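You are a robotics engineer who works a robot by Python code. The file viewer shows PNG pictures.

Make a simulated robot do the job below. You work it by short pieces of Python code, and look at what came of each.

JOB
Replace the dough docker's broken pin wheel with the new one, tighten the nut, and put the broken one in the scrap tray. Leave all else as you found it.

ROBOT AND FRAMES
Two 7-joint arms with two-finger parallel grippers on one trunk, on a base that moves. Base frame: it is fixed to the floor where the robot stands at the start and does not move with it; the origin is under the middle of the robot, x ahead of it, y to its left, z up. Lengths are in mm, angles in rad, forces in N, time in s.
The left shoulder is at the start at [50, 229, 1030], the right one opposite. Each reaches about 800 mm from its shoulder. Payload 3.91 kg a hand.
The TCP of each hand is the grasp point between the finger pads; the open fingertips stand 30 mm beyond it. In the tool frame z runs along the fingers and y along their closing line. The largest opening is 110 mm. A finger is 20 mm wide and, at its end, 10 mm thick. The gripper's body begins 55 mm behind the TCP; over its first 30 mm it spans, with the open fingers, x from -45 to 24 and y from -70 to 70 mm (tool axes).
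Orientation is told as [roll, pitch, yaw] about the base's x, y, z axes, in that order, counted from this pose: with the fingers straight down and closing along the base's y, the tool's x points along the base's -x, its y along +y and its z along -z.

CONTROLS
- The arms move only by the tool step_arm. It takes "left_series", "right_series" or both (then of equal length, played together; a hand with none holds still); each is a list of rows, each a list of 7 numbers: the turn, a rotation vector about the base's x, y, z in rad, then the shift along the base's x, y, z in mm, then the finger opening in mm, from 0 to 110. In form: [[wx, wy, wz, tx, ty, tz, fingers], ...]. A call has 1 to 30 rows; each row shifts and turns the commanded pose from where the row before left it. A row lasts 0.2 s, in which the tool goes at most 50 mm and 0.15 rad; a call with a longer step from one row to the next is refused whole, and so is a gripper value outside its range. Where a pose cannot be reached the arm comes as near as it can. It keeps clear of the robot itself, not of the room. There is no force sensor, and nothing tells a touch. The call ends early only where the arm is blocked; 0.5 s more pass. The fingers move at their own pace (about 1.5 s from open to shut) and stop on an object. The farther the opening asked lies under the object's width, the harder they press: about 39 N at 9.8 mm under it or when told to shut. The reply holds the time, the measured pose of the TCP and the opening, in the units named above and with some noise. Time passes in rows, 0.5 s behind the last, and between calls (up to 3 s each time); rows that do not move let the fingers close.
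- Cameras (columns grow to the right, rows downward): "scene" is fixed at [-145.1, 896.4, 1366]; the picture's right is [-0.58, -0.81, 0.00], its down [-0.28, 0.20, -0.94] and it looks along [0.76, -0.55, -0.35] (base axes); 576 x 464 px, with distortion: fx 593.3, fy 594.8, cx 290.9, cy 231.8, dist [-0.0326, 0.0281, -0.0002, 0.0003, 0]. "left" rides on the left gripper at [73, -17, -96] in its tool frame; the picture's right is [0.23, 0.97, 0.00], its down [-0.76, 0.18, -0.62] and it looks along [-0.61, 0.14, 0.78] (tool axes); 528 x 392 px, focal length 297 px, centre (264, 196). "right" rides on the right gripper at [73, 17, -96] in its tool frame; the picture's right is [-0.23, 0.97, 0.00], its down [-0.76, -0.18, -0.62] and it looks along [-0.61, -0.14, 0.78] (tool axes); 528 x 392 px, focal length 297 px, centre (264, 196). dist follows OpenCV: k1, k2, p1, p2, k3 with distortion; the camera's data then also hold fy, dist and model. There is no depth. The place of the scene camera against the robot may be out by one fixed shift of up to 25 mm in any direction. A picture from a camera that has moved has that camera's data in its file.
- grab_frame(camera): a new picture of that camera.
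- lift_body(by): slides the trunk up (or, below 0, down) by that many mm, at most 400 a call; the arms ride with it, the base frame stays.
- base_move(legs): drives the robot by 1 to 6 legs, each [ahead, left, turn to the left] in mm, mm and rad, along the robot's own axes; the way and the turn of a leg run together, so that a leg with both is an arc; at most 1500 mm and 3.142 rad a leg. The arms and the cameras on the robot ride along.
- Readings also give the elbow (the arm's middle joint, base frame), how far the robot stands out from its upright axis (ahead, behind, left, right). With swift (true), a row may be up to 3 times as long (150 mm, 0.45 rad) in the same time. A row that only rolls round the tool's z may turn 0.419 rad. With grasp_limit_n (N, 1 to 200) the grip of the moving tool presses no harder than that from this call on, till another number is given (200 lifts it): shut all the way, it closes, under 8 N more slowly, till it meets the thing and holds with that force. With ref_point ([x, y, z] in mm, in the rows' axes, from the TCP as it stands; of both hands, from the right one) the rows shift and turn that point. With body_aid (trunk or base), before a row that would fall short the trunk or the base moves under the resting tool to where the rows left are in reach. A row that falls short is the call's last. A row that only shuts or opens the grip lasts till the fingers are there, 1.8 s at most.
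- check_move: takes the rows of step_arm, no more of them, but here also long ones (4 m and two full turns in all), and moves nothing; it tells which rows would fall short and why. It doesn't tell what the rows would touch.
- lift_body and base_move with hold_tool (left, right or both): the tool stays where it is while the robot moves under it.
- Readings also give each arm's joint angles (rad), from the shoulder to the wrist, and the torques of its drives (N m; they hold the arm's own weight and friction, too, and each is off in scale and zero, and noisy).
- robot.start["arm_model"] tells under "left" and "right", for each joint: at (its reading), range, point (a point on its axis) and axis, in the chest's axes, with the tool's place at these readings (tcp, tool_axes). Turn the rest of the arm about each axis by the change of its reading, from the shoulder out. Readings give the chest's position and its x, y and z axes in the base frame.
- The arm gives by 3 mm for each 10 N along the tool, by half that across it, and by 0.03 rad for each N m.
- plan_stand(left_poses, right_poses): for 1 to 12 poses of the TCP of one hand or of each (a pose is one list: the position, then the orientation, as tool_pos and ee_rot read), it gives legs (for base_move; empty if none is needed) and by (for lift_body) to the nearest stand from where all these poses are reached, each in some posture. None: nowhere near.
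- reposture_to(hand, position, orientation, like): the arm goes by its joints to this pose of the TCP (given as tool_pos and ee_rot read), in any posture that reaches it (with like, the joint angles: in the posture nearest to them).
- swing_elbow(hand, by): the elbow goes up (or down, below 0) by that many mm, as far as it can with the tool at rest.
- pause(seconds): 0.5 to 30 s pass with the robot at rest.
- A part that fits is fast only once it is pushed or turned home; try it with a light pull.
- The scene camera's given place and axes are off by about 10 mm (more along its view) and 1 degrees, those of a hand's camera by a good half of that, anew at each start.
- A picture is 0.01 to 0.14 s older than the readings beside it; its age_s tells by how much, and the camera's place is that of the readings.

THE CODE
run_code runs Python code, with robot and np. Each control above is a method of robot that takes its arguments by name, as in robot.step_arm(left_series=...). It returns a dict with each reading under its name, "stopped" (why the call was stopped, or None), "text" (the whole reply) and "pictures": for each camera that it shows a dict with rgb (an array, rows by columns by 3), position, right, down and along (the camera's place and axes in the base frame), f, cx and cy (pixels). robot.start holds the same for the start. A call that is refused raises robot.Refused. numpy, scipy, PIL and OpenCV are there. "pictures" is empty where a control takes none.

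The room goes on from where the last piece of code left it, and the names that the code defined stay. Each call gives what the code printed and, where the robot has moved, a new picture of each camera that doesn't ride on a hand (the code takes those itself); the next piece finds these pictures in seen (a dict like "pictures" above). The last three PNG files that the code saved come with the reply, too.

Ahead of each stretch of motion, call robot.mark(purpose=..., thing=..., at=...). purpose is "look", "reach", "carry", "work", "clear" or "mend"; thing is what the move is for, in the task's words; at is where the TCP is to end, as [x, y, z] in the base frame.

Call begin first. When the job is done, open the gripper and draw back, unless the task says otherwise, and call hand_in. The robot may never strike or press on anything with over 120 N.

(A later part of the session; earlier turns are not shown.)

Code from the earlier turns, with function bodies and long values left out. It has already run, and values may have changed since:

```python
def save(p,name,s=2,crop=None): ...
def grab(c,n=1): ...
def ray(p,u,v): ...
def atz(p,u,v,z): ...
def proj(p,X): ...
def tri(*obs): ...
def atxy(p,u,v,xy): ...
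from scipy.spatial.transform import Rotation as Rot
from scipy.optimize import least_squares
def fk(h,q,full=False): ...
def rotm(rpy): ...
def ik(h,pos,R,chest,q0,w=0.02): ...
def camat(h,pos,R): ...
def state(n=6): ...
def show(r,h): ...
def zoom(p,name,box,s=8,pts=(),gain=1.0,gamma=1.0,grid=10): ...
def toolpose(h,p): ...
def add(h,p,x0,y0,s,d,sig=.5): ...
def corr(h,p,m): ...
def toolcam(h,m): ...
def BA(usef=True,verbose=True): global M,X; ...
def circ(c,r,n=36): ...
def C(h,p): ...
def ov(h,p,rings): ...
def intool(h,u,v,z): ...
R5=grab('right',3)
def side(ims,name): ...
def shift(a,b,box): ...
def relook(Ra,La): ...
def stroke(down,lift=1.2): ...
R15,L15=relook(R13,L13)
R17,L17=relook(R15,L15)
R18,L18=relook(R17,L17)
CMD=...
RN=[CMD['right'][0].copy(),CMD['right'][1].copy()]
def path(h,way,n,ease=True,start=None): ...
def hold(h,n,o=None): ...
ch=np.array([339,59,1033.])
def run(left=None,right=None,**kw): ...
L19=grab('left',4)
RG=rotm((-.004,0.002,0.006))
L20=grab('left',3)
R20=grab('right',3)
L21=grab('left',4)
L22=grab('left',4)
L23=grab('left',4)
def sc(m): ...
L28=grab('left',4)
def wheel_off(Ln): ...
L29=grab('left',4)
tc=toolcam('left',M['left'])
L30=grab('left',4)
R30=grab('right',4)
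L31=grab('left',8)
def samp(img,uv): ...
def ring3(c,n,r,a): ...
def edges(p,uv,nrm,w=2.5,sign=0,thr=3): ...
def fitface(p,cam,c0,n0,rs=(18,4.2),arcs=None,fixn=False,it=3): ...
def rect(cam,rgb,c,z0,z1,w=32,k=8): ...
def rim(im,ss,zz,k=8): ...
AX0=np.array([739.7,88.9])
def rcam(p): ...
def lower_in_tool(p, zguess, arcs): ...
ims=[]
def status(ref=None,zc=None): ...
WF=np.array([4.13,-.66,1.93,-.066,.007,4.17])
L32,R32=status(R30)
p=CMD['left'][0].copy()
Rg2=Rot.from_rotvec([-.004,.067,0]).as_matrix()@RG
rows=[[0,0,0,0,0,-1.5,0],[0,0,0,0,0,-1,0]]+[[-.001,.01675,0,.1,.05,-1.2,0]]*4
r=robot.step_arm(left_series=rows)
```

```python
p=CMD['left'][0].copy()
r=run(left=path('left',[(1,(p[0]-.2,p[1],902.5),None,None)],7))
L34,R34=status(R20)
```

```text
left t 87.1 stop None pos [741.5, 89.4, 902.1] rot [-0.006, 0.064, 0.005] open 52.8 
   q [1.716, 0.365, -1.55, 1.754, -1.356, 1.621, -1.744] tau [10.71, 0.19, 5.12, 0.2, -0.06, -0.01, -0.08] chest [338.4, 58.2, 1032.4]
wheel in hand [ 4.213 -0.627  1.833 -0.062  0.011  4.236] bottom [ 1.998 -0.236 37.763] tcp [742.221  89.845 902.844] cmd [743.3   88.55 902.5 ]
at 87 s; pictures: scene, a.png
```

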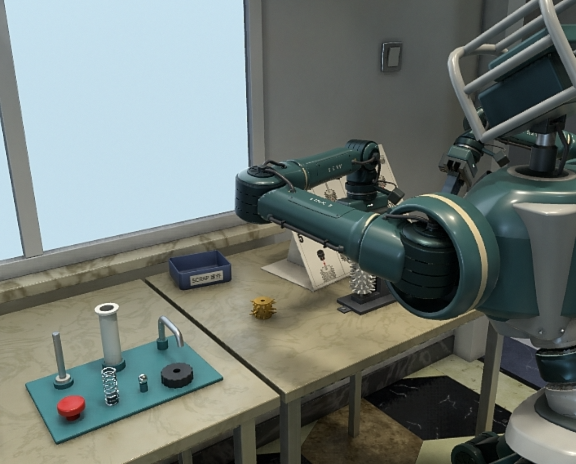

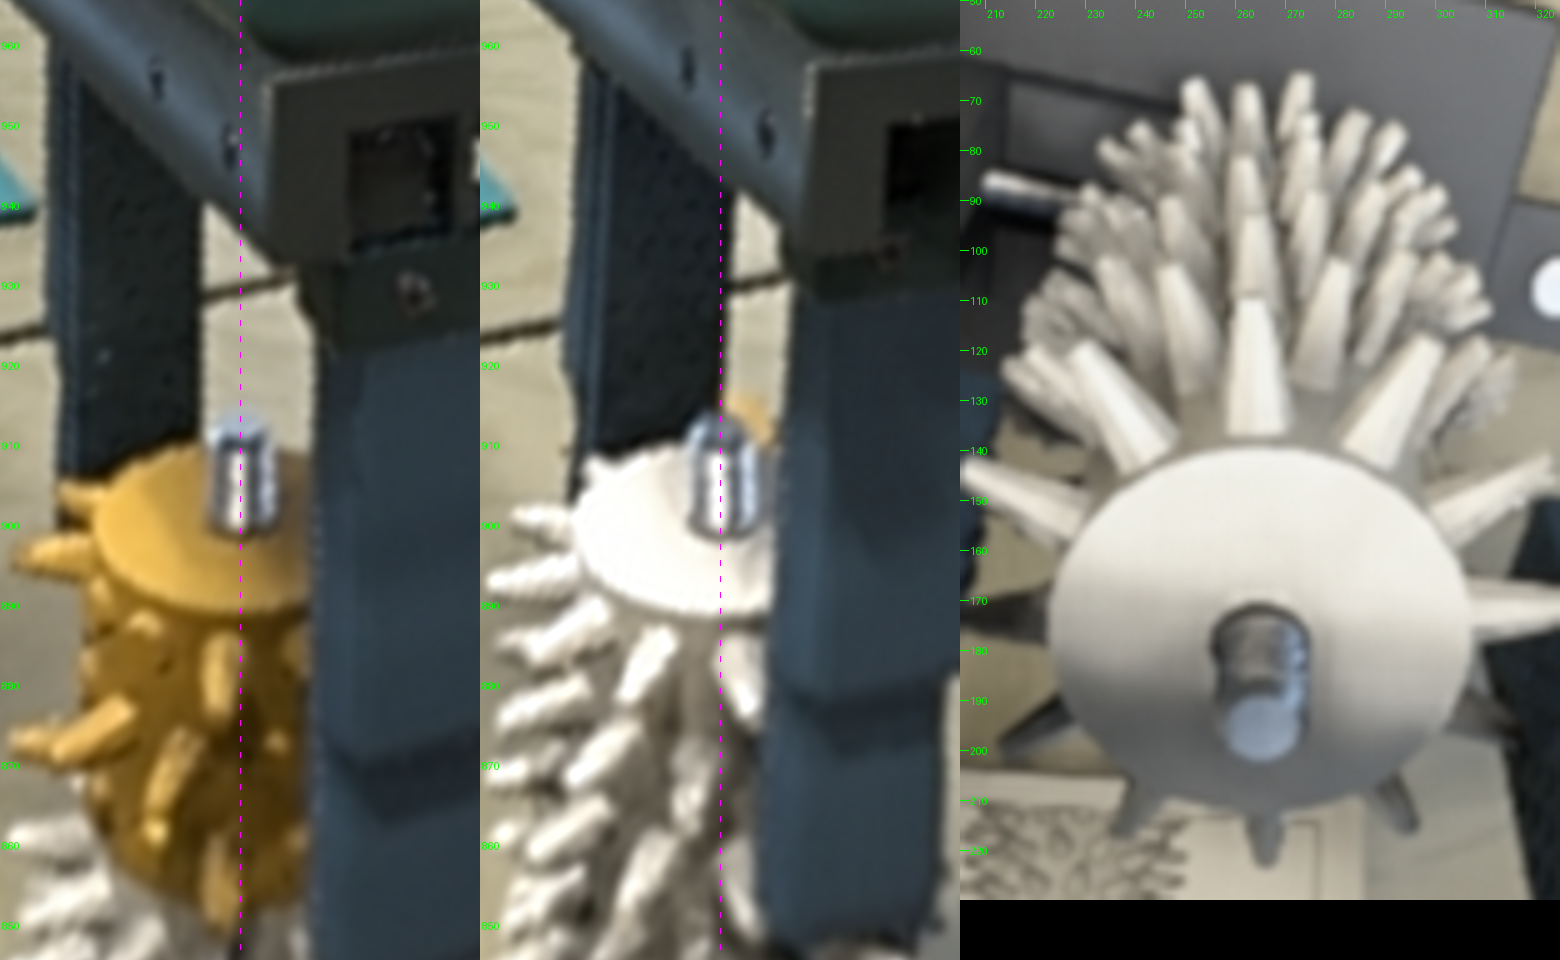

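```python
for pos in [(700,275,965),(720,275,965),(690,270,950)]:
  for rp in [(-.8,-.15,-.35),(-.8,-.3,-.35),(-.9,-.2,-.2),(-.7,-.35,-.55)]:
    R=rotm(rp);c=camat('left',pos,R);d=c['position']-[740,89,913]
    q,e,el=ik('left',np.array(pos,float),R,ch,np.array([1.7,1.0,-1.4,2,-1.0,1.4,-2.4]))
    print(pos,rp,proj(c,[[740,89,945],[740,89,900]]).round().tolist(),'head',round(np.degrees(np.arctan2(d[1],d[0]))),'elev',round(np.degrees(np.arctan2(d[2],np.hypot(*d[:2])))),q.round(2),round(e),el.round())
```

```text
(700, 275, 965) (-0.8, -0.15, -0.35) [[149.0, 164.0], [191.0, 148.0]] head 110 elev 23 [ 1.57  1.31 -1.37  1.99 -0.77  1.37 -2.87] 0 [ 489.  582. 1037.]
(700, 275, 965) (-0.8, -0.3, -0.35) [[163.0, 155.0], [202.0, 135.0]] head 112 elev 20 [ 1.57  1.37 -1.37  2.05 -0.78  1.26 -2.98] 0 [ 469.  588. 1037.]
(700, 275, 965) (-0.9, -0.2, -0.2) [[162.0, 131.0], [205.0, 118.0]] head 113 elev 21 [ 1.56  1.41 -1.4   2.06 -0.72  1.2  -2.88] 0 [ 459.  591. 1036.]
(700, 275, 965) (-0.7, -0.35, -0.55) [[173.0, 186.0], [207.0, 161.0]] head 109 elev 20 [ 1.07  1.22 -0.75  2.02 -0.94  1.5  -2.99] 0 [500. 575. 989.]
(720, 275, 965) (-0.8, -0.15, -0.35) [[143.0, 144.0], [186.0, 129.0]] head 106 elev 23 [ 1.56  1.25 -1.35  1.91 -0.78  1.39 -2.88] 0 [ 505.  576. 1036.]
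(720, 275, 965) (-0.8, -0.3, -0.35) [[154.0, 136.0], [196.0, 116.0]] head 108 elev 20 [ 1.54  1.32 -1.34  1.98 -0.8   1.28 -2.99] 0 [ 486.  583. 1034.]
(720, 275, 965) (-0.9, -0.2, -0.2) [[156.0, 110.0], [201.0, 98.0]] head 109 elev 21 [ 1.54  1.35 -1.38  1.98 -0.74  1.22 -2.89] 0 [ 477.  586. 1034.]
(720, 275, 965) (-0.7, -0.35, -0.55) [[162.0, 169.0], [198.0, 144.0]] head 106 elev 20 [ 1.07  1.15 -0.73  1.94 -0.98  1.54 -2.99] 0 [518. 565. 980.]
(690, 270, 950) (-0.8, -0.15, -0.35) [[140.0, 181.0], [183.0, 163.0]] head 113 elev 20 [ 1.56  1.33 -1.39  2.04 -0.79  1.32 -2.88] 0 [ 481.  585. 1035.]
(690, 270, 950) (-0.8, -0.3, -0.35) [[156.0, 173.0], [196.0, 151.0]] head 114 elev 17 [ 1.54  1.4  -1.38  2.1  -0.8   1.21 -2.99] 0 [ 462.  590. 1034.]
(690, 270, 950) (-0.9, -0.2, -0.2) [[151.0, 147.0], [195.0, 133.0]] head 115 elev 18 [ 1.55  1.43 -1.43  2.11 -0.74  1.15 -2.89] 0 [ 452.  592. 1034.]
(690, 270, 950) (-0.7, -0.35, -0.55) [[168.0, 204.0], [204.0, 177.0]] head 111 elev 17 [ 0.98  1.24 -0.7   2.07 -0.97  1.46 -2.99] 0 [492. 577. 982.]
at 87 s; pictures: none, as the robot has not moved
```

```python
robot.mark(purpose='clear',thing='new pin wheel',at=[690,275,960])
r=robot.step_arm(left_series=[[0,0,0,0,0,0,78]]);CMD['left'][2]=78;show(r,'left')
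p=CMD['left'][0].copy()
ll=path('left',[(.3,(p[0],p[1]+2,960),None,90),(.55,(728,160,978),rotm((-.3,-.05,-.07)),110),(1,(690,275,960),rotm((-.85,-.2,-.2)),110)],15)
rr=path('right',[(.75,(RN[0][0]-3,RN[0][1]-12,982),rotm((.03,0,1.12)),None),(1,RN[0]+[.5,.5,3],RN[1],None)],16)
rr=(hold('right',8)+rr[0],rr[1])
robot.mark(purpose='carry',thing='nut',at=[740,88,947])
if r['left_opening']>72: r=run(left=ll,right=rr)
L35=grab('left',6);R35=grab('right',6);print(toolpose('right',R35)[0])
side([zoom(p,None,(205,80,315,200),7,gamma=.8) for p in (R18,R35)],'a.png')
zoom(L35,'b.png',(130,95,260,195),10,gamma=.7)
```

```text
left t 87.8 stop None pos [741.8, 90.3, 900.9] rot [-0.006, 0.064, 0.005] open 77.9 
   q [1.714, 0.367, -1.552, 1.758, -1.36, 1.618, -1.742] tau [13.27, -0.63, 6.63, -0.63, 0.05, 0.02, -0.06] chest [338.8, 58.3, 1032.2]
left t 92.9 stop None pos [689.6, 276.7, 959.7] rot [-0.852, -0.205, -0.198] open 109.2 
   q [1.337, 1.421, -1.154, 2.11, -0.806, 1.215, -2.813] tau [7.05, 1.7, 6.08, 0.08, 0.56, -0.45, -0.04] chest [339.9, 59.5, 1034.2]
right t 92.9 stop None pos [739.2, 87.6, 963.6] rot [0.001, -0.005, 1.163] open 26.1 
   q [1.836, 0.187, -1.497, 1.623, -1.304, 1.672, -2.838] tau [9.98, 1.21, 5.01, -0.5, 0.12, -0.1, -0.34] chest [339.9, 59.5, 1034.2]
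[738.113  87.95  962.501]
at 93 s; pictures: scene, a.png, b.png
```

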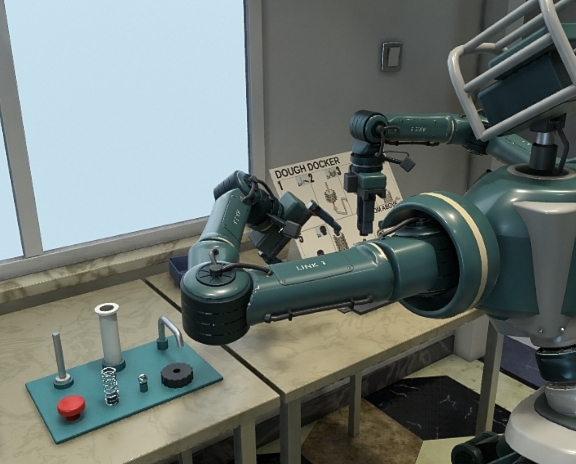

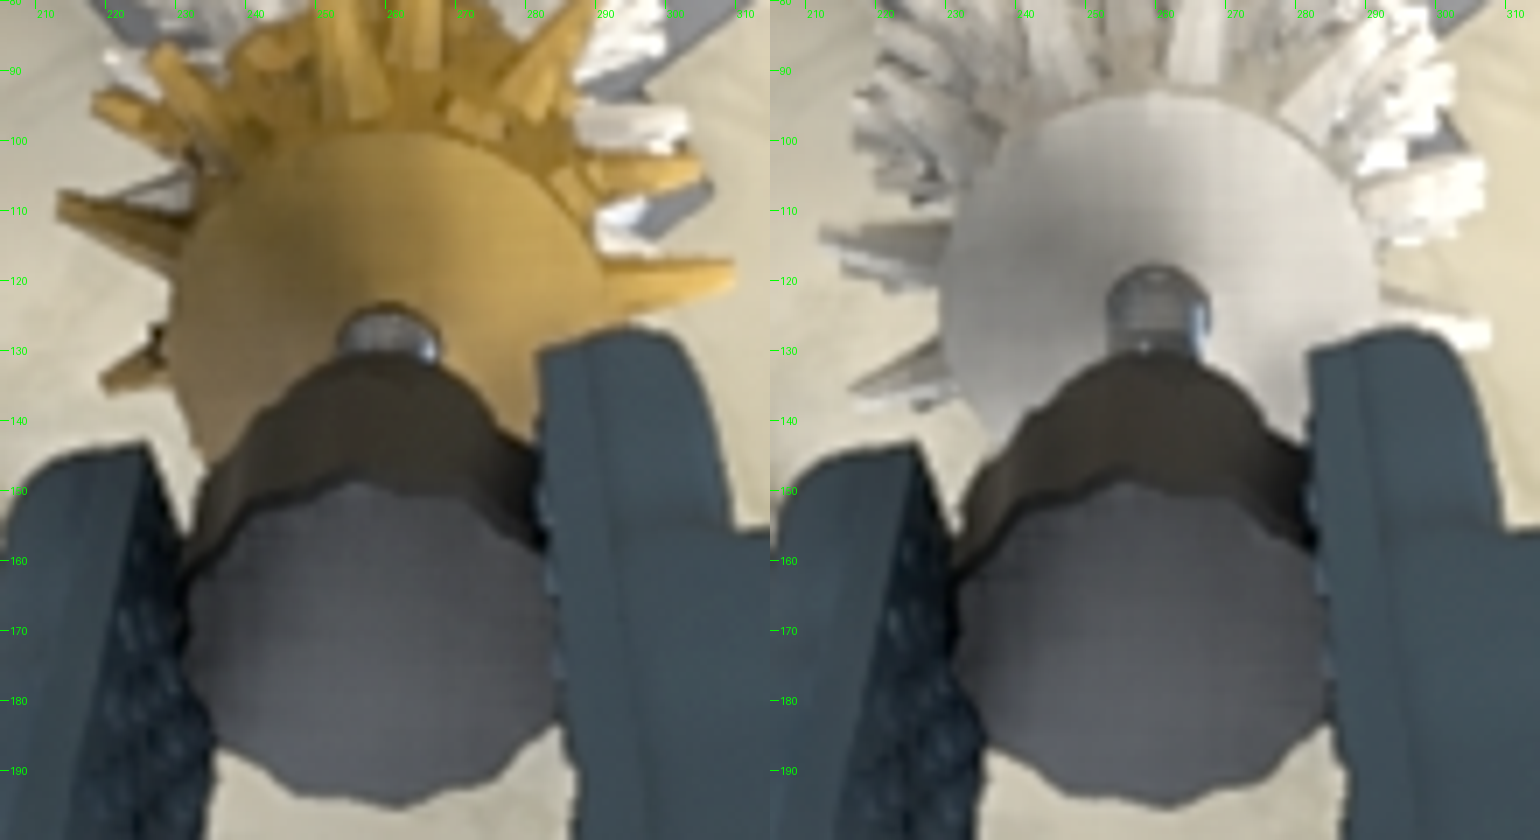

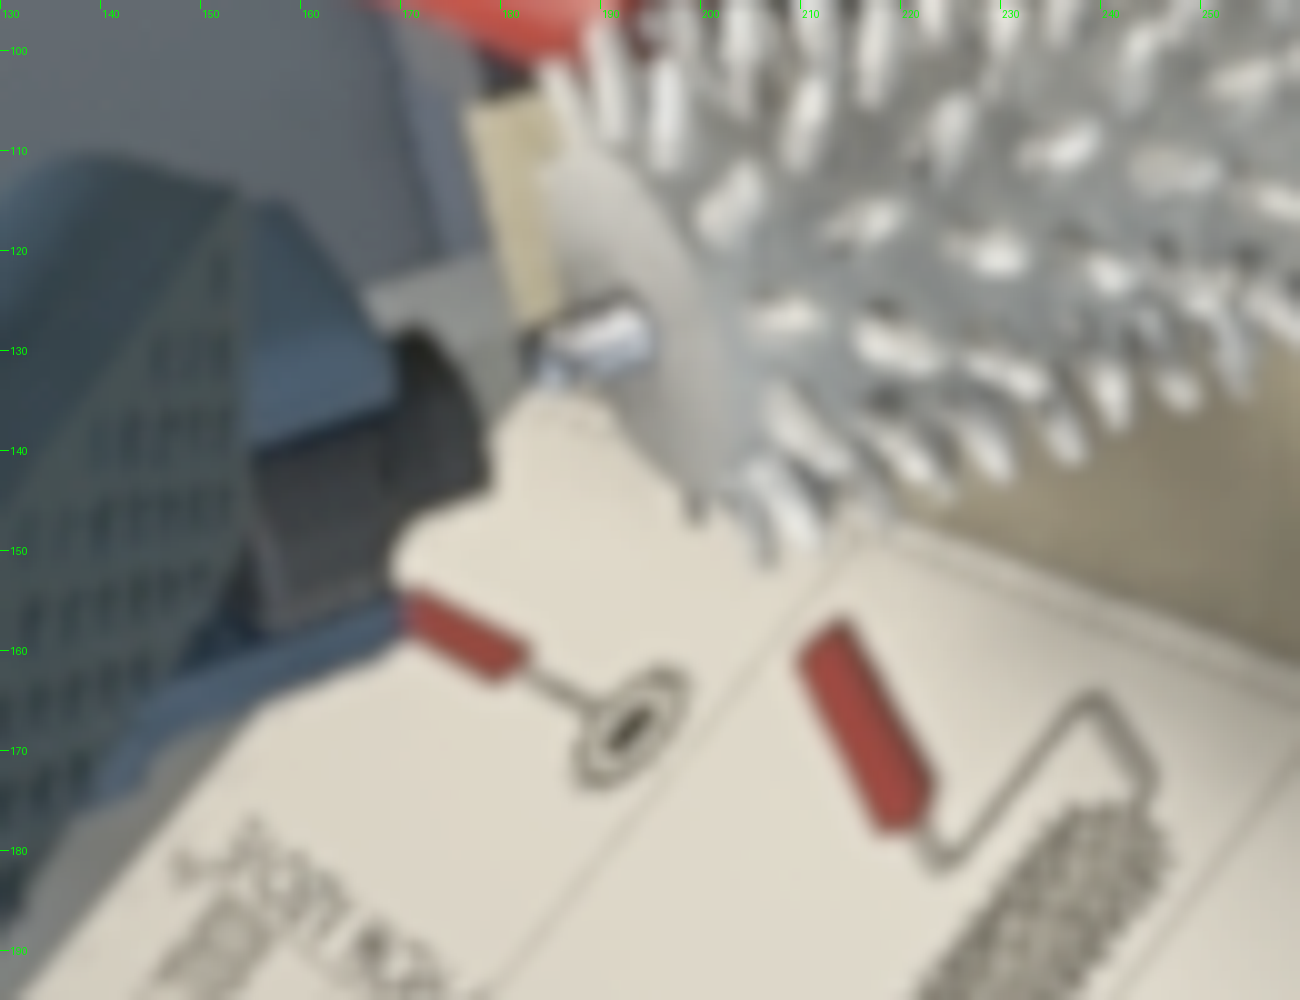

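```python
tr=toolcam('right',M['right'])
def nutview(Ln,Rn,name='a.png',extra=()):
    ims=[]
    for p in list(extra)+[Ln]:
        im,ss,zz,e=rect(C('left',p),p['rgb'],[740.3,89],888,945,w=22,k=14);im=255*(im.clip(0,255)/255)**.7
        ims.append(rim(im,ss,zz,14))
    print('left s-axis',e);side(ims,name)
def topface(p,z0,arcs):
    x,e,pts=fitface_r(p,z0,arcs);return x,e,pts
def face_r(p,z,arcs,x0=(0.,0.)):
    x=np.array(x0)
    for j in range(4):
        a=np.linspace(0,2*np.pi,160,endpoint=False)
        f=lambda x,a:proj(tr,ring3(np.array([x[0],x[1],z]),np.array([0,0,1.]),18,a))
        uv=f(x,a);tg=f(x,a+1e-3)-uv;nr=np.c_[tg[:,1],-tg[:,0]];nr/=np.linalg.norm(nr,axis=1)[:,None]
        e,ok=edges(p,uv,nr,w=3 if j==0 else 1.5,thr=4);ok&=arcs(uv)
        s=least_squares(lambda x:((f(x,a[ok])-e[ok])*nr[ok]).sum(1),x,loss='cauchy',f_scale=.25);x=s.x
    return x,np.median(np.abs(s.fun)),e[ok]
ims=[]
for nm,p,z in [('R5',R5,39.9),('R15',R15,46),('R17',R17,950.9-901),('R18',R18,959-901),('R35',R35,962.7-901)]:
    x,e,pts=face_r(p,z,lambda uv:(uv[:,1]<140)&((uv[:,0]<280)|(uv[:,1]<124)),(1,0));print(nm,x,round(e,2));ims.append(zoom(p,None,(220,85,300,150),4,pts))
side(ims,'b.png')
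print('nut top in tool',intool('right',258.2,171.2,12.7))
nutview(L35,R35)
```

```text
R5 [ 0.539 -0.833] 0.4
R15 [-0.294  0.345] 0.23
R17 [-0.41  -0.038] 0.37
R18 [-1.231  0.278] 0.11
R35 [0.25  0.628] 0.1
nut top in tool [ 0.701  0.373 12.7  ]
left s-axis [-0.907 -0.42   0.   ]
at 93 s; pictures: b.png, a.png
```

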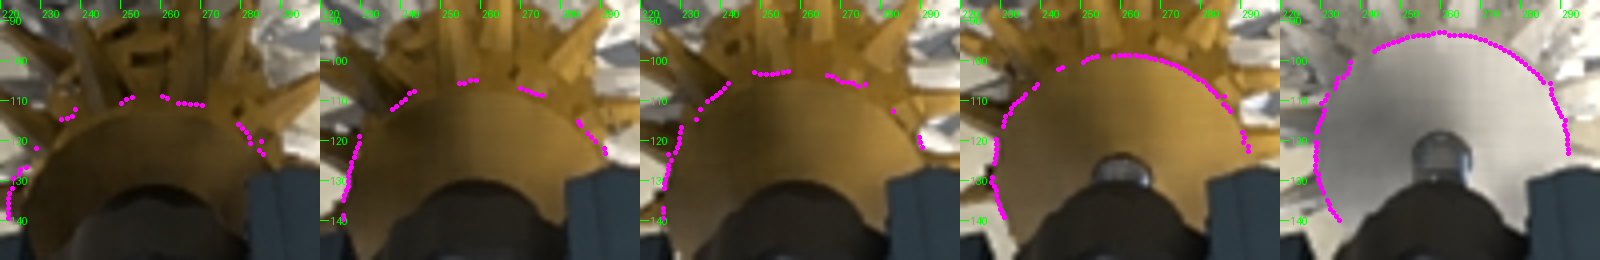

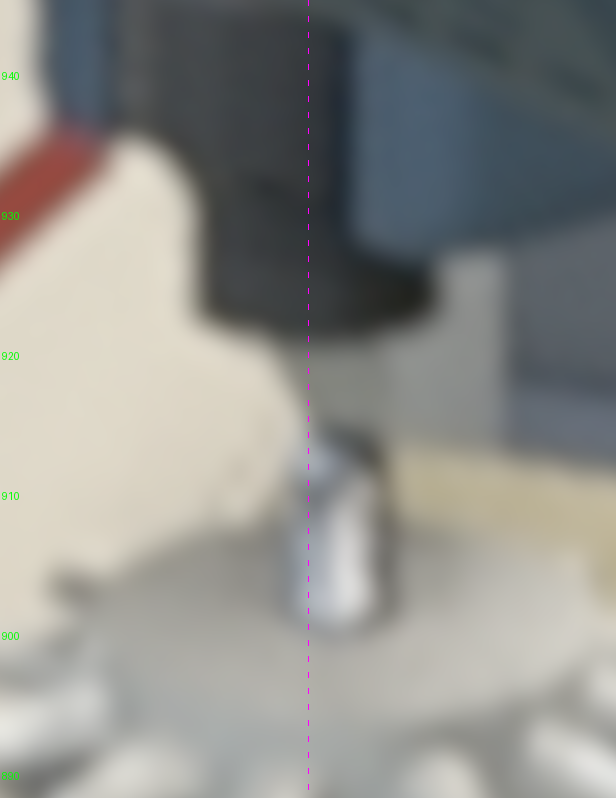

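```python
r=run(right=path('right',[(.6,CMD['right'][0]+[-1.05,-1.43,-5],None,None),(1,CMD['right'][0]+[-1.05,-1.43,-8],None,None)],3))
L36=grab('left',8);R36=grab('right',6);print(toolpose('right',R36)[0],CMD['right'][0])
nutview(L36,R36,extra=[L35])
side([zoom(p,None,(215,85,305,160),8,gamma=.8) for p in (R17,R36)],'b.png')
x,e,pts=face_r(R36,53.7,lambda uv:(uv[:,1]<140)&((uv[:,0]<280)|(uv[:,1]<124)),(-1,0));print(x,e)
```

```text
right t 94.0 stop None pos [737.8, 87.2, 955.4] rot [0.001, 0.0, 1.166] open 26.1 
   q [1.822, 0.194, -1.508, 1.641, -1.314, 1.662, -2.834] tau [9.77, 1.21, 4.92, -0.24, 0.01, -0.14, -0.27] chest [339.9, 59.5, 1034.2]
[736.537  86.78  954.837] [738.85  86.57 954.  ]
left s-axis [-0.907 -0.42   0.   ]
[-1.111 -0.232] 0.20416203467682936
at 94 s; pictures: scene, a.png, b.png
```

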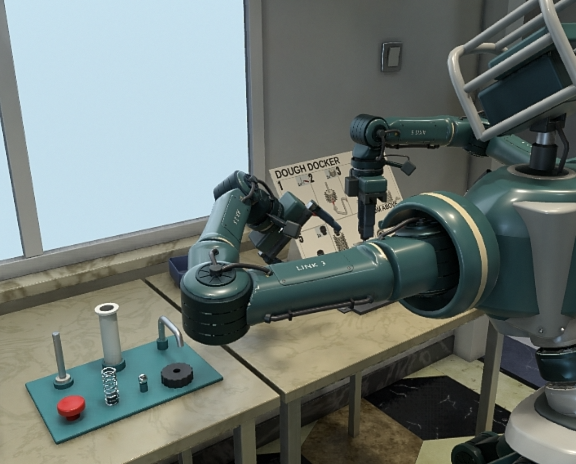

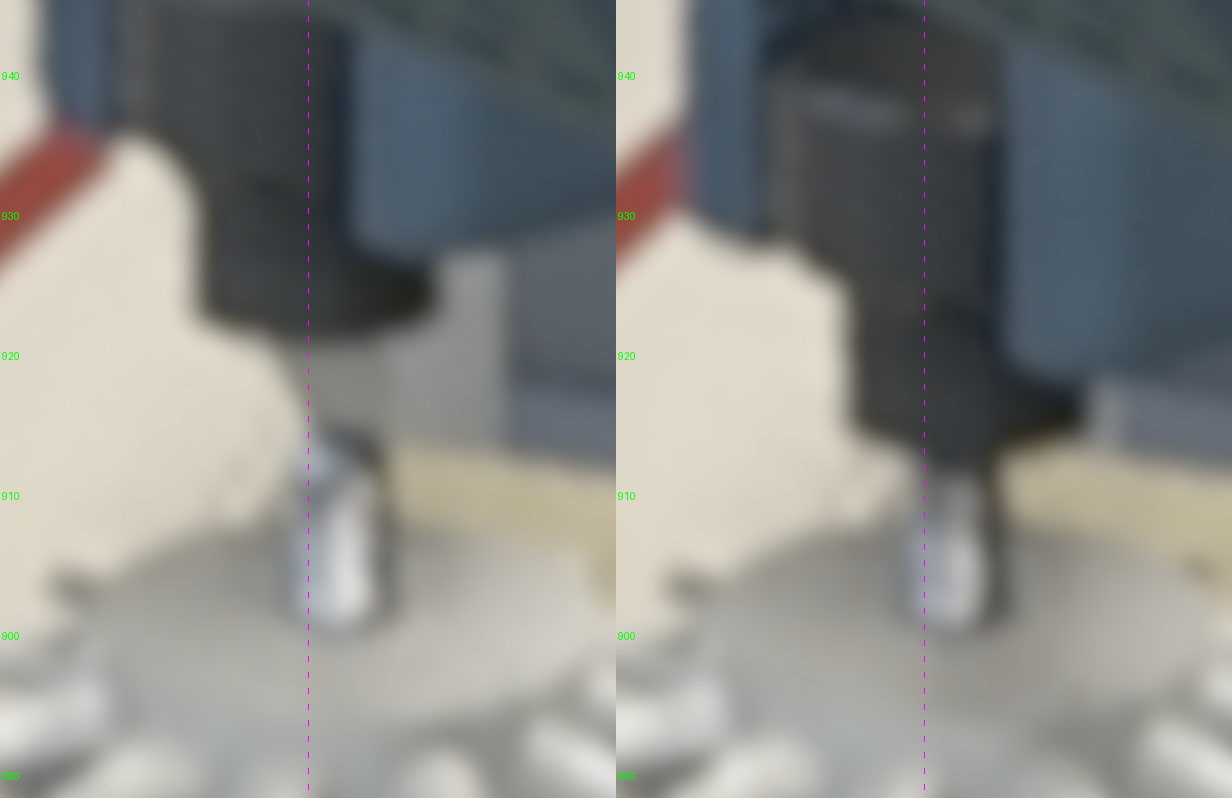

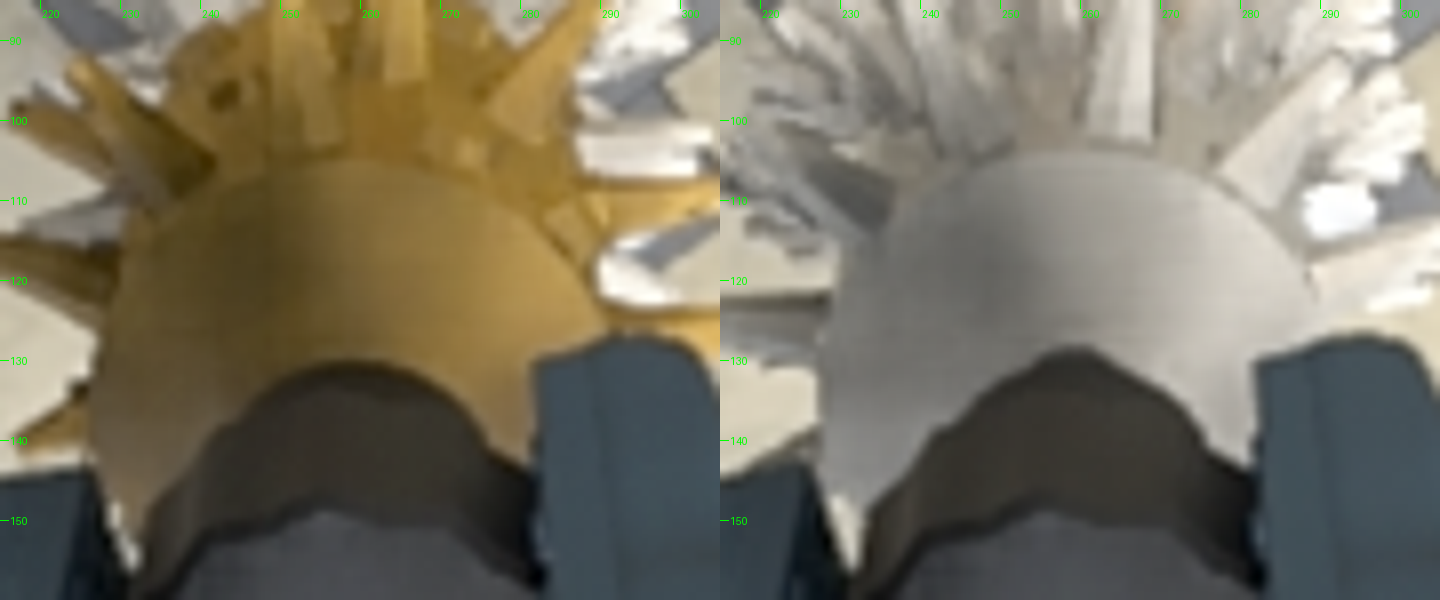

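```python
r=run(right=path('right',[(.5,CMD['right'][0]+[.5,.7,-1.5],None,None),(1,CMD['right'][0]+[.5,.7,-4.5],None,None)],3))
L37=grab('left',8);R37=grab('right',6);print(toolpose('right',R37)[0],CMD['right'][0])
nutview(L37,R37,extra=[L36])
side([zoom(p,None,(215,85,305,205),7,gamma=.8) for p in (R17,R37)],'b.png')
```

```text
right t 94.9 stop None pos [737.5, 86.9, 950.0] rot [0.001, 0.0, 1.166] open 26.1 
   q [1.815, 0.192, -1.511, 1.641, -1.321, 1.656, -2.834] tau [9.68, 1.18, 4.74, -0.27, 0.02, -0.15, -0.26] chest [339.9, 59.5, 1034.2]
[738.217  87.849 951.109] [739.35  87.27 949.5 ]
left s-axis [-0.907 -0.42   0.   ]
at 95 s; pictures: scene, a.png, b.png
```

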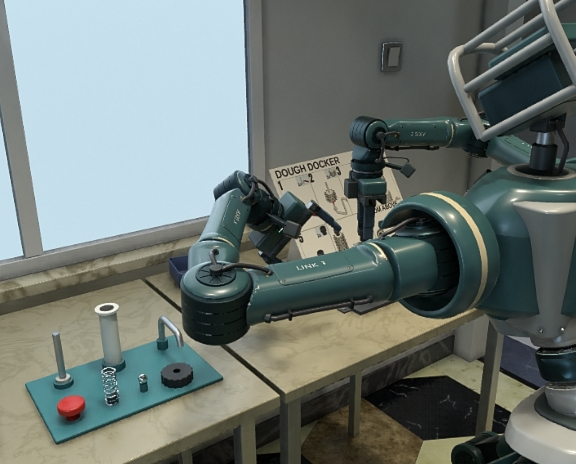

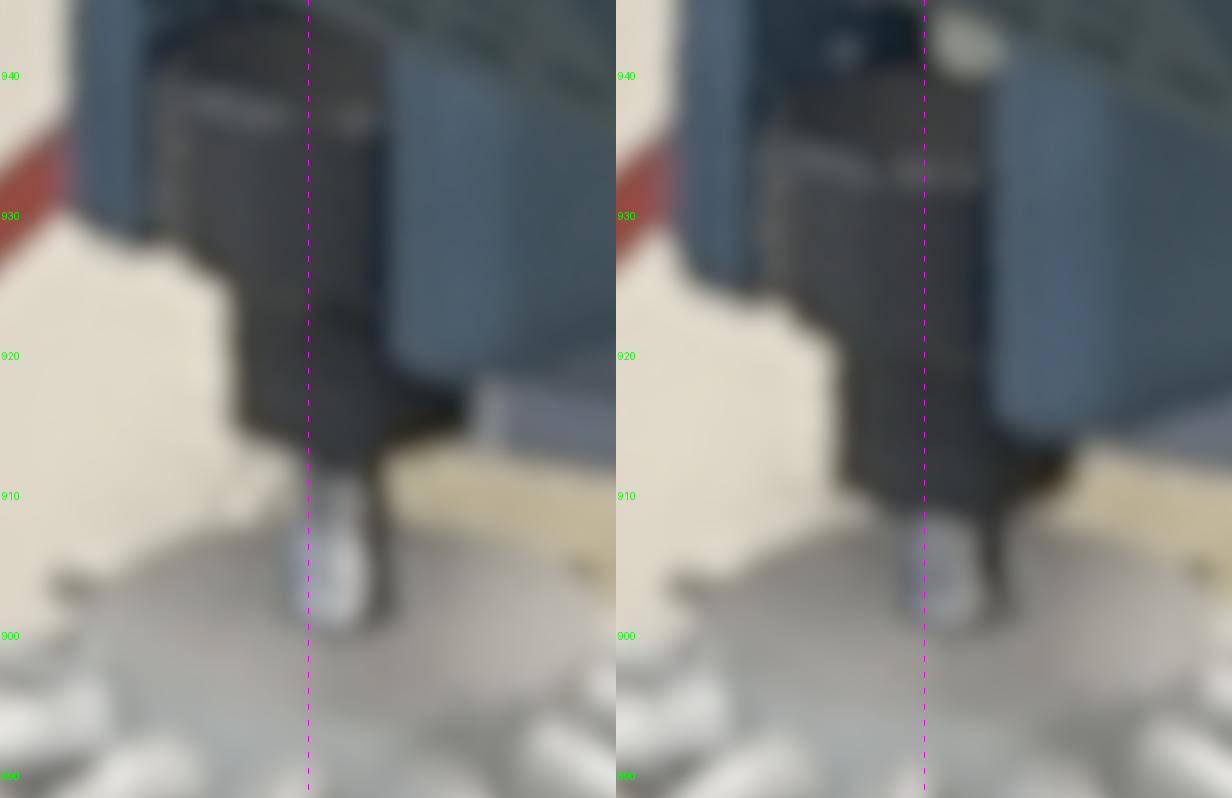

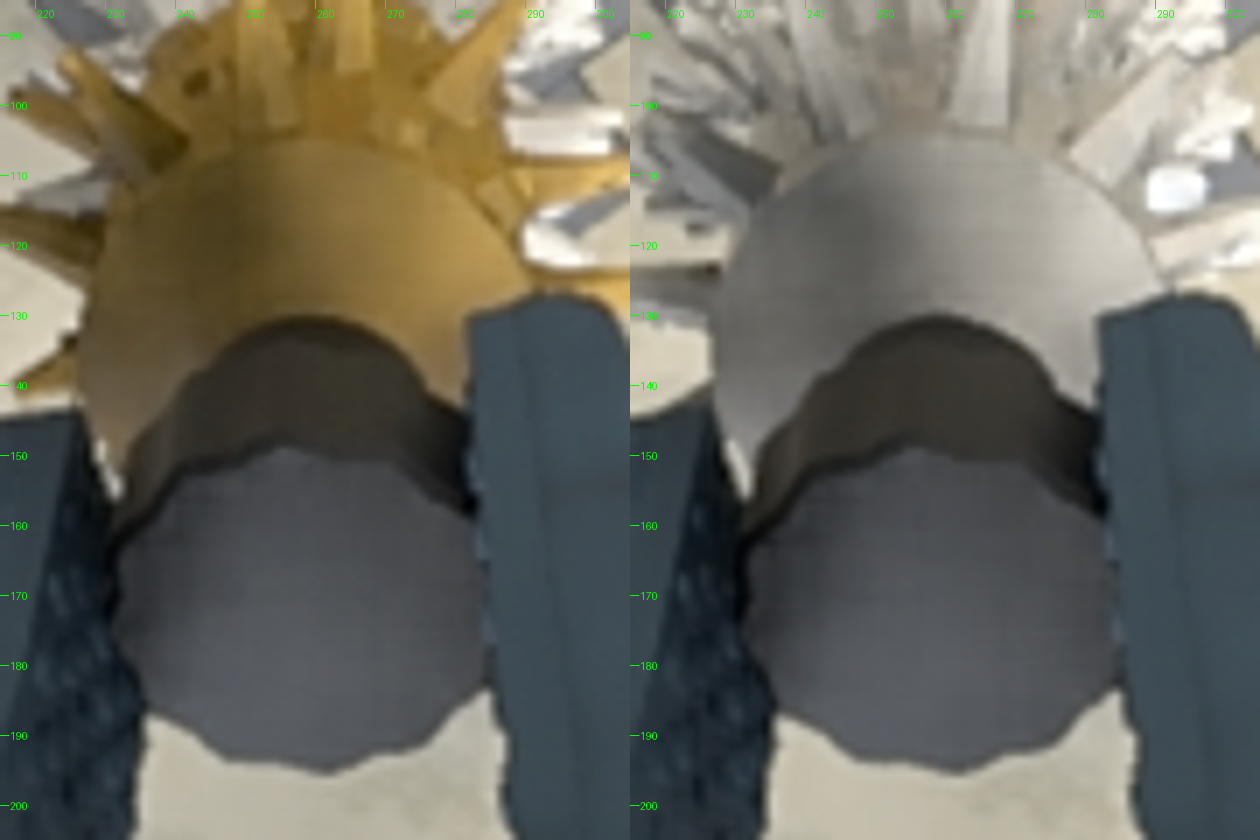

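```python
robot.mark(purpose='work',thing='nut (screw on and tighten)',at=[739,87,941])
r=robot.step_arm(right_series=[[0,0,0,0,0,-2.5,0],[0,0,0,0,0,-2,0]]);show(r,'right');ZC=945.
L38=grab('left',5);R38=grab('right',3)
def nutz(La,Lb):
    out=[]
    for p in (La,Lb):
        im,ss,zz,e=rect(C('left',La),p['rgb'],[740.3,89],895,945,w=14,k=8);out.append(im.mean(2).astype(np.float32))
    return out
z38=(r['right_tool_pos'][2]+toolpose('right',R38)[0][2])/2;print('z',z38)
if z38<948.5:
    r=robot.step_arm(right_series=[[0,0,-.2,0,0,-.1,0]]+[[0,0,-.3967,0,0,-.08,0]]*15);show(r,'right');ZC-=1.3
L39=grab('left',5);R39=grab('right',3);print(toolpose('right',R39)[0])
nutview(L39,R39,extra=[L37,L38])
side([zoom(p,None,(215,85,305,205),6,gamma=.8) for p in (R38,R39)],'b.png')
```

```text
right t 95.6 stop None pos [737.9, 88.9, 947.5] rot [-0.001, -0.001, 1.167] open 26.1 
   q [1.81, 0.192, -1.517, 1.646, -1.33, 1.649, -2.831] tau [8.95, 0.73, 4.23, -0.47, 0.28, -0.07, -0.38] chest [339.8, 59.5, 1034.3]
z 947.2016842422784
right t 99.3 stop None pos [737.6, 87.7, 945.8] rot [-0.008, -0.006, 1.291] open 26.1 
   q [2.499, -0.063, -2.311, 1.646, -0.497, 1.042, 2.862] tau [6.96, 2.83, 1.01, -2.22, 0.26, -0.14, -0.26] chest [338.5, 57.9, 1032.7]
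[737.173  87.665 944.818]
left s-axis [-0.907 -0.421  0.   ]
at 99 s; pictures: scene, a.png, b.png
```

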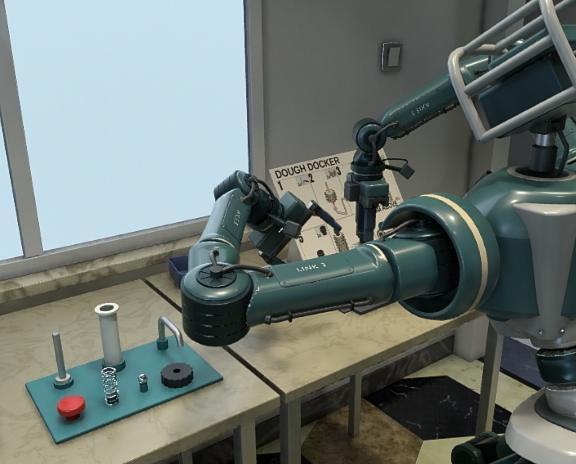

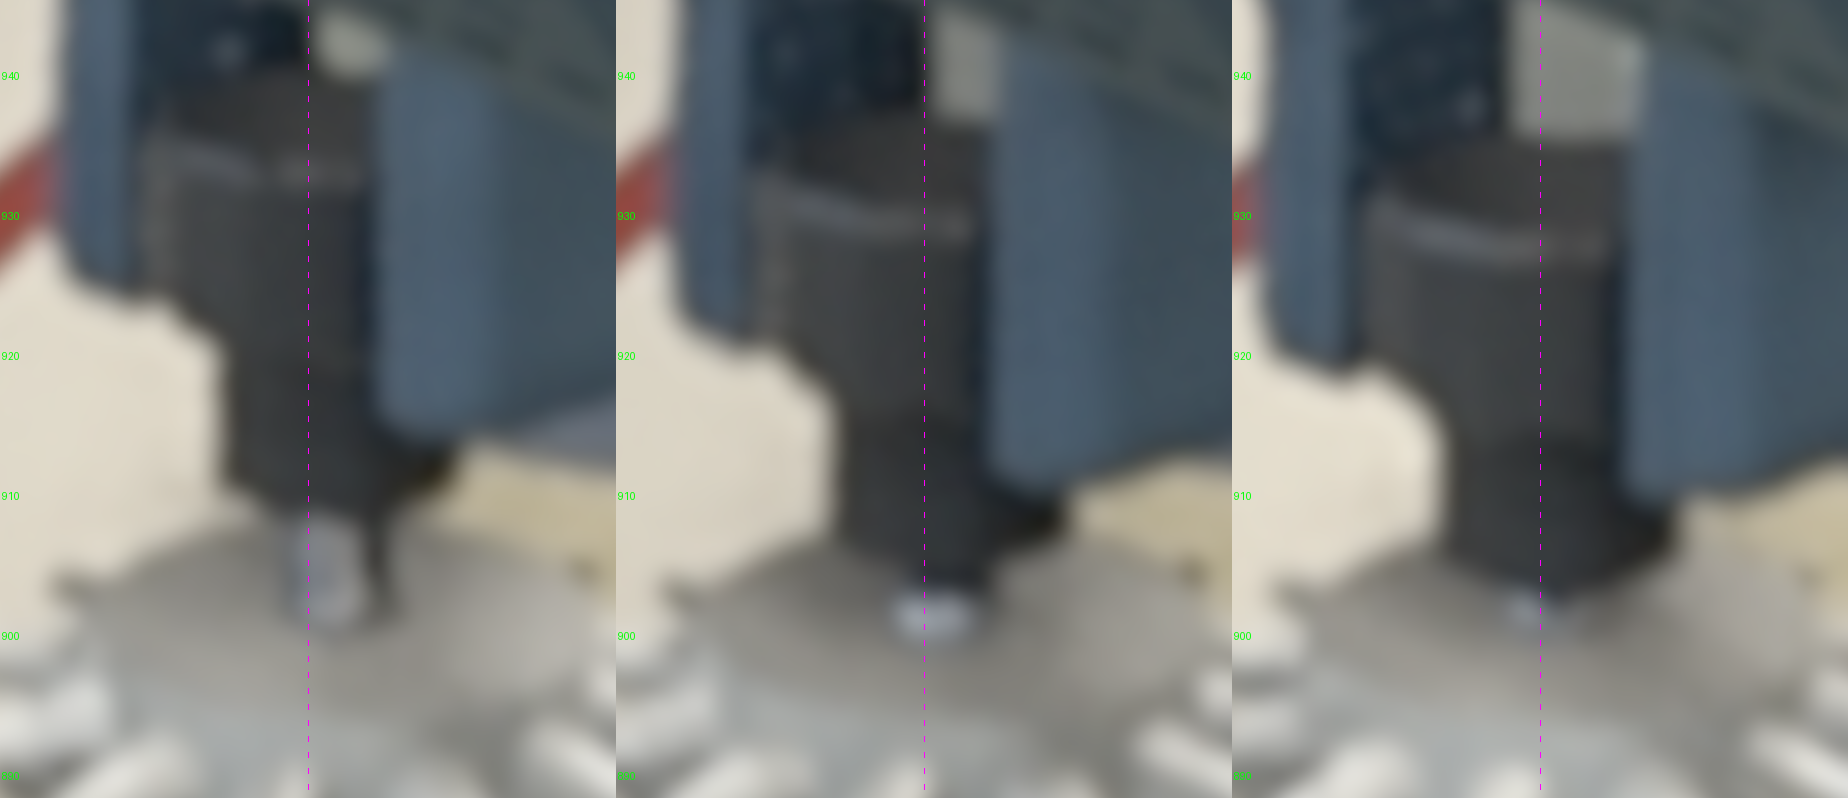

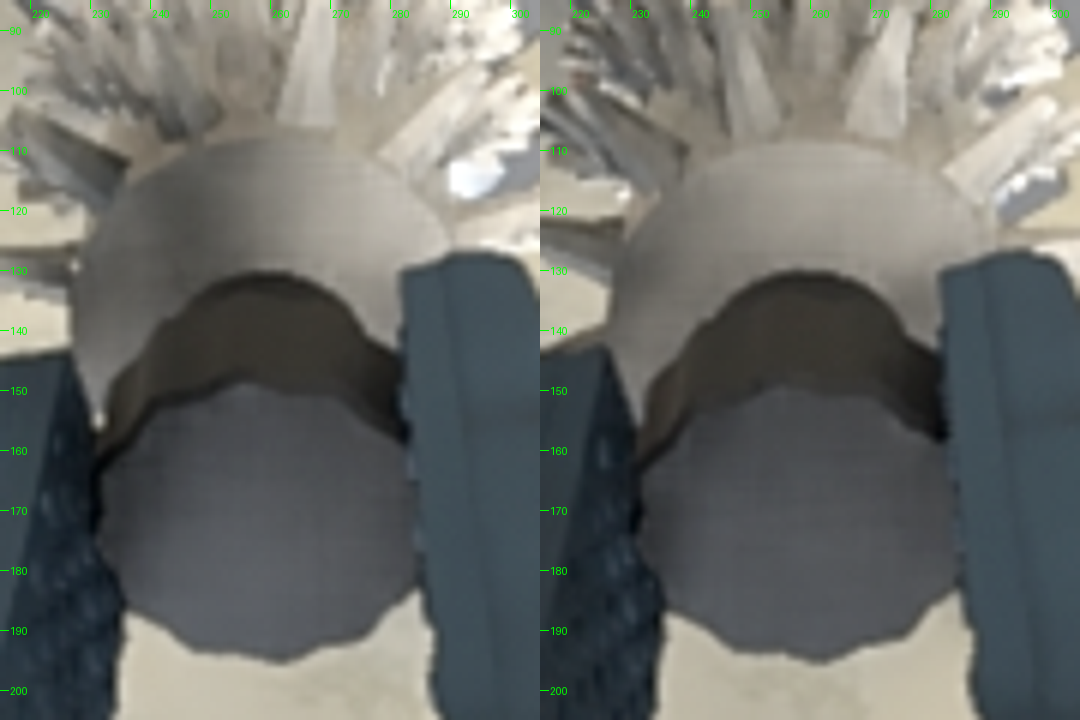

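```python
def rewind(dz=0.3,dx=0,dy=0):
    r=robot.step_arm(right_series=[[0,0,0,0,0,0,38]]+[[0,0,.41,dx/15,dy/15,dz/15,38]]*15);show(r,'right')
    return grab('right',3),grab('left',4)
R40,L40=rewind(0.3,.3,.1)
print('nut in hand',shift(R38,R40,(240,165,276,200)))
r=robot.step_arm(right_series=[[0,0,0,0,0,0,0]]+[[0,0,-.3844,0,0,-.08,0]]*16);show(r,'right');ZC+=.3-1.28
L41=grab('left',5);R41=grab('right',3);print(toolpose('right',R41)[0])
nutview(L41,R41,extra=[L39,L40])
side([zoom(p,None,(215,85,305,205),5,gamma=.8) for p in (R39,R40,R41)],'b.png')
```

```text
right t 103.3 stop None pos [738.3, 87.5, 945.3] rot [-0.002, -0.003, 1.164] open 37.6 
   q [1.806, 0.192, -1.511, 1.648, -1.335, 1.655, -2.827] tau [10.4, 0.5, 5.08, -0.42, 0.13, -0.09, -0.35] chest [338.7, 58.2, 1032.3]
nut in hand [-0.51  0.68  0.97]
right t 107.3 stop None pos [738.6, 87.2, 944.6] rot [-0.003, -0.003, 1.296] open 25.3 
   q [2.473, -0.044, -2.286, 1.649, -0.539, 1.051, 2.887] tau [8.25, 3.69, 1.16, -3.04, 0.19, 0.46, -0.27] chest [338.7, 58.3, 1032.7]
[738.697  86.589 943.758]
left s-axis [-0.907 -0.42   0.   ]
at 107 s; pictures: scene, a.png, b.png
```

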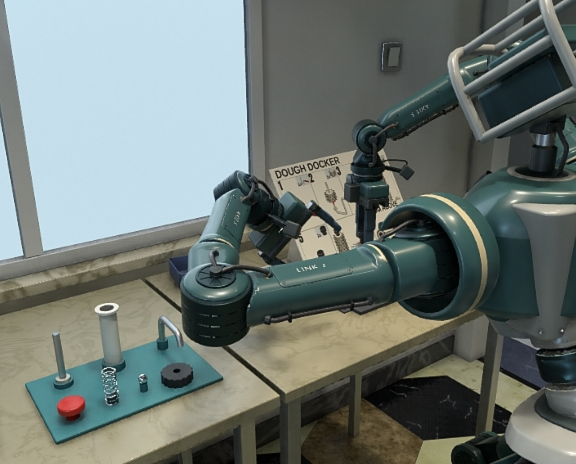

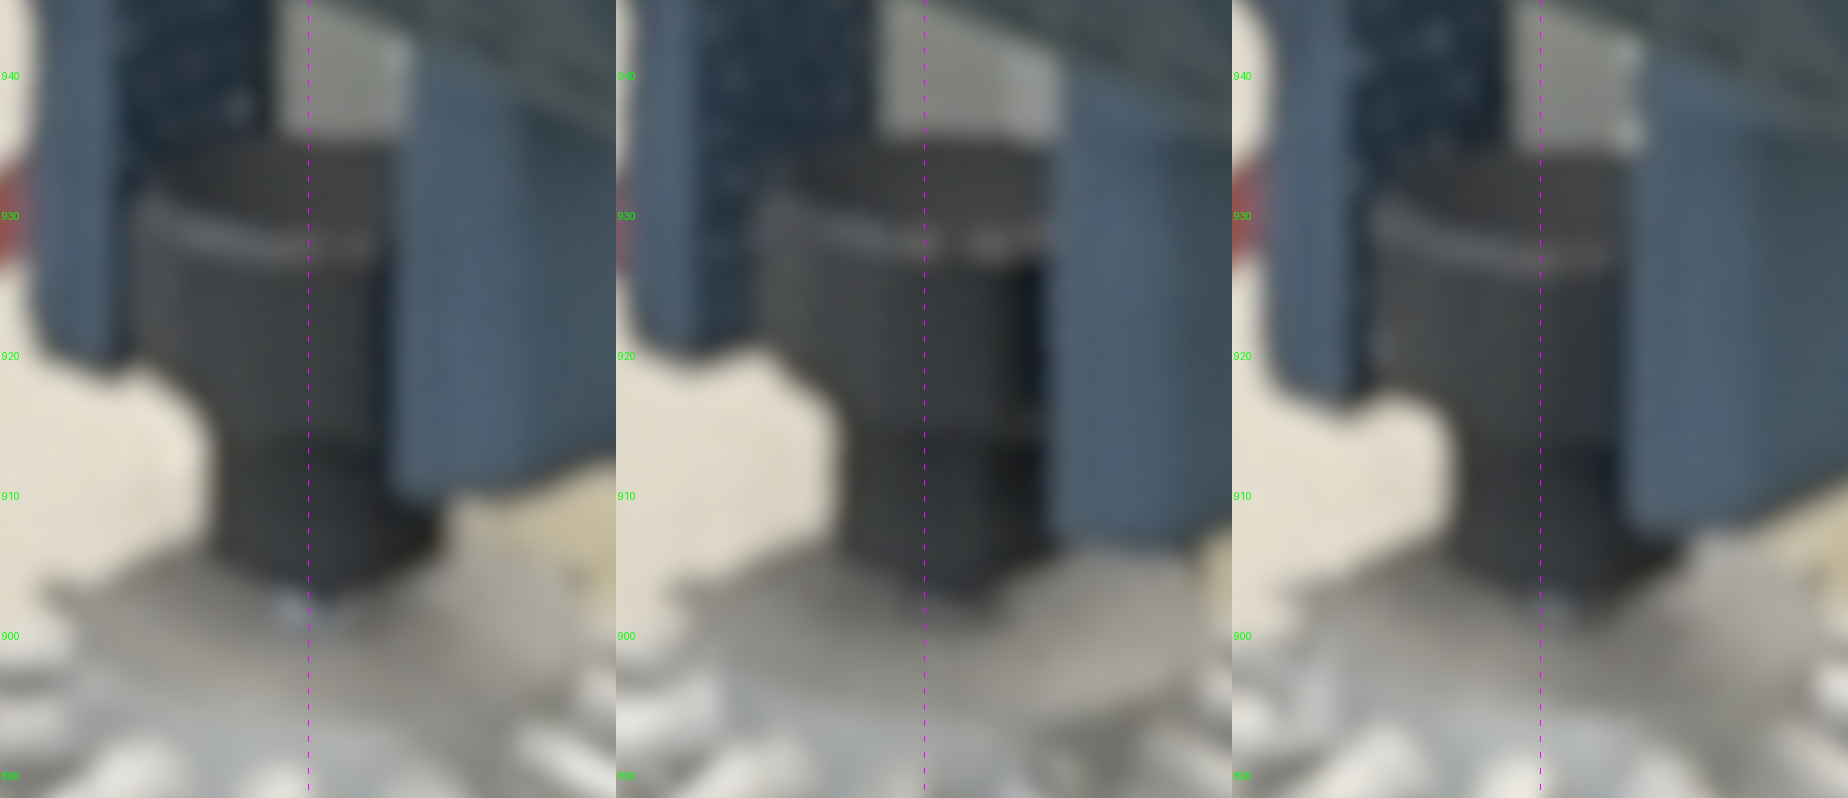

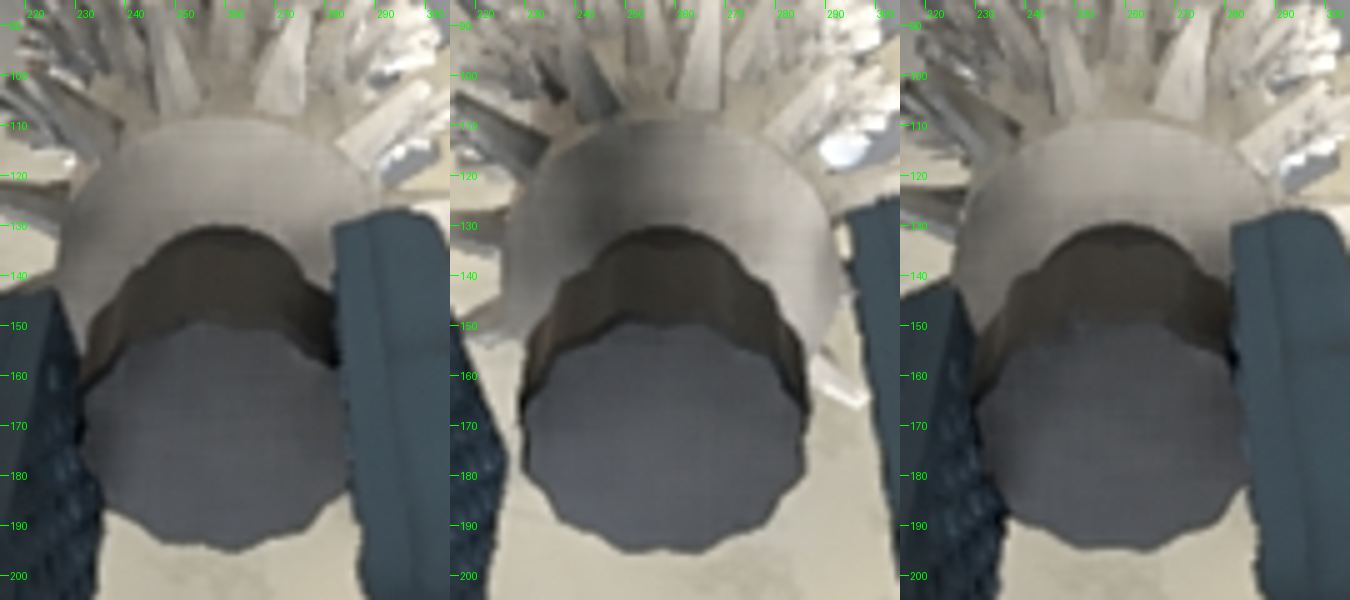

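```python
def rewind(ang,dz=0.,dx=0,dy=0):
    r=robot.step_arm(right_series=[[0,0,0,0,0,0,38]]+[[0,0,ang/15,dx/15,dy/15,dz/15,38]]*15);show(r,'right')
    return grab('right',3),grab('left',4)
R42,L42=rewind(6.15)
r=robot.step_arm(right_series=[[0,0,0,0,0,0,0]]+[[0,0,-.375,0,0,-.075,0]]*16);show(r,'right');ZC-=1.2
L43=grab('left',5);R43=grab('right',3);print(toolpose('right',R43)[0])
nutview(L43,R43,extra=[L41,L42])
side([zoom(p,None,(215,85,305,205),5,gamma=.8) for p in (R5,R42,R43)],'b.png')
```

```text
right t 111.2 stop None pos [738.4, 87.3, 944.3] rot [-0.002, -0.003, 1.167] open 38.4 
   q [1.799, 0.194, -1.504, 1.649, -1.34, 1.658, -2.831] tau [10.64, 0.16, 4.75, -0.42, 0.05, 0.0, -0.25] chest [338.6, 58.1, 1032.6]
right t 115.5 stop None pos [737.6, 86.8, 942.5] rot [-0.003, -0.001, 1.44] open 25.7 
   q [2.436, -0.017, -2.248, 1.648, -0.602, 1.075, 2.787] tau [7.22, 3.55, 1.8, -2.8, 0.2, -0.01, -0.31] chest [339.6, 58.0, 1032.7]
[738.583  87.377 942.825]
left s-axis [-0.907 -0.421  0.   ]
at 116 s; pictures: scene, a.png, b.png
```

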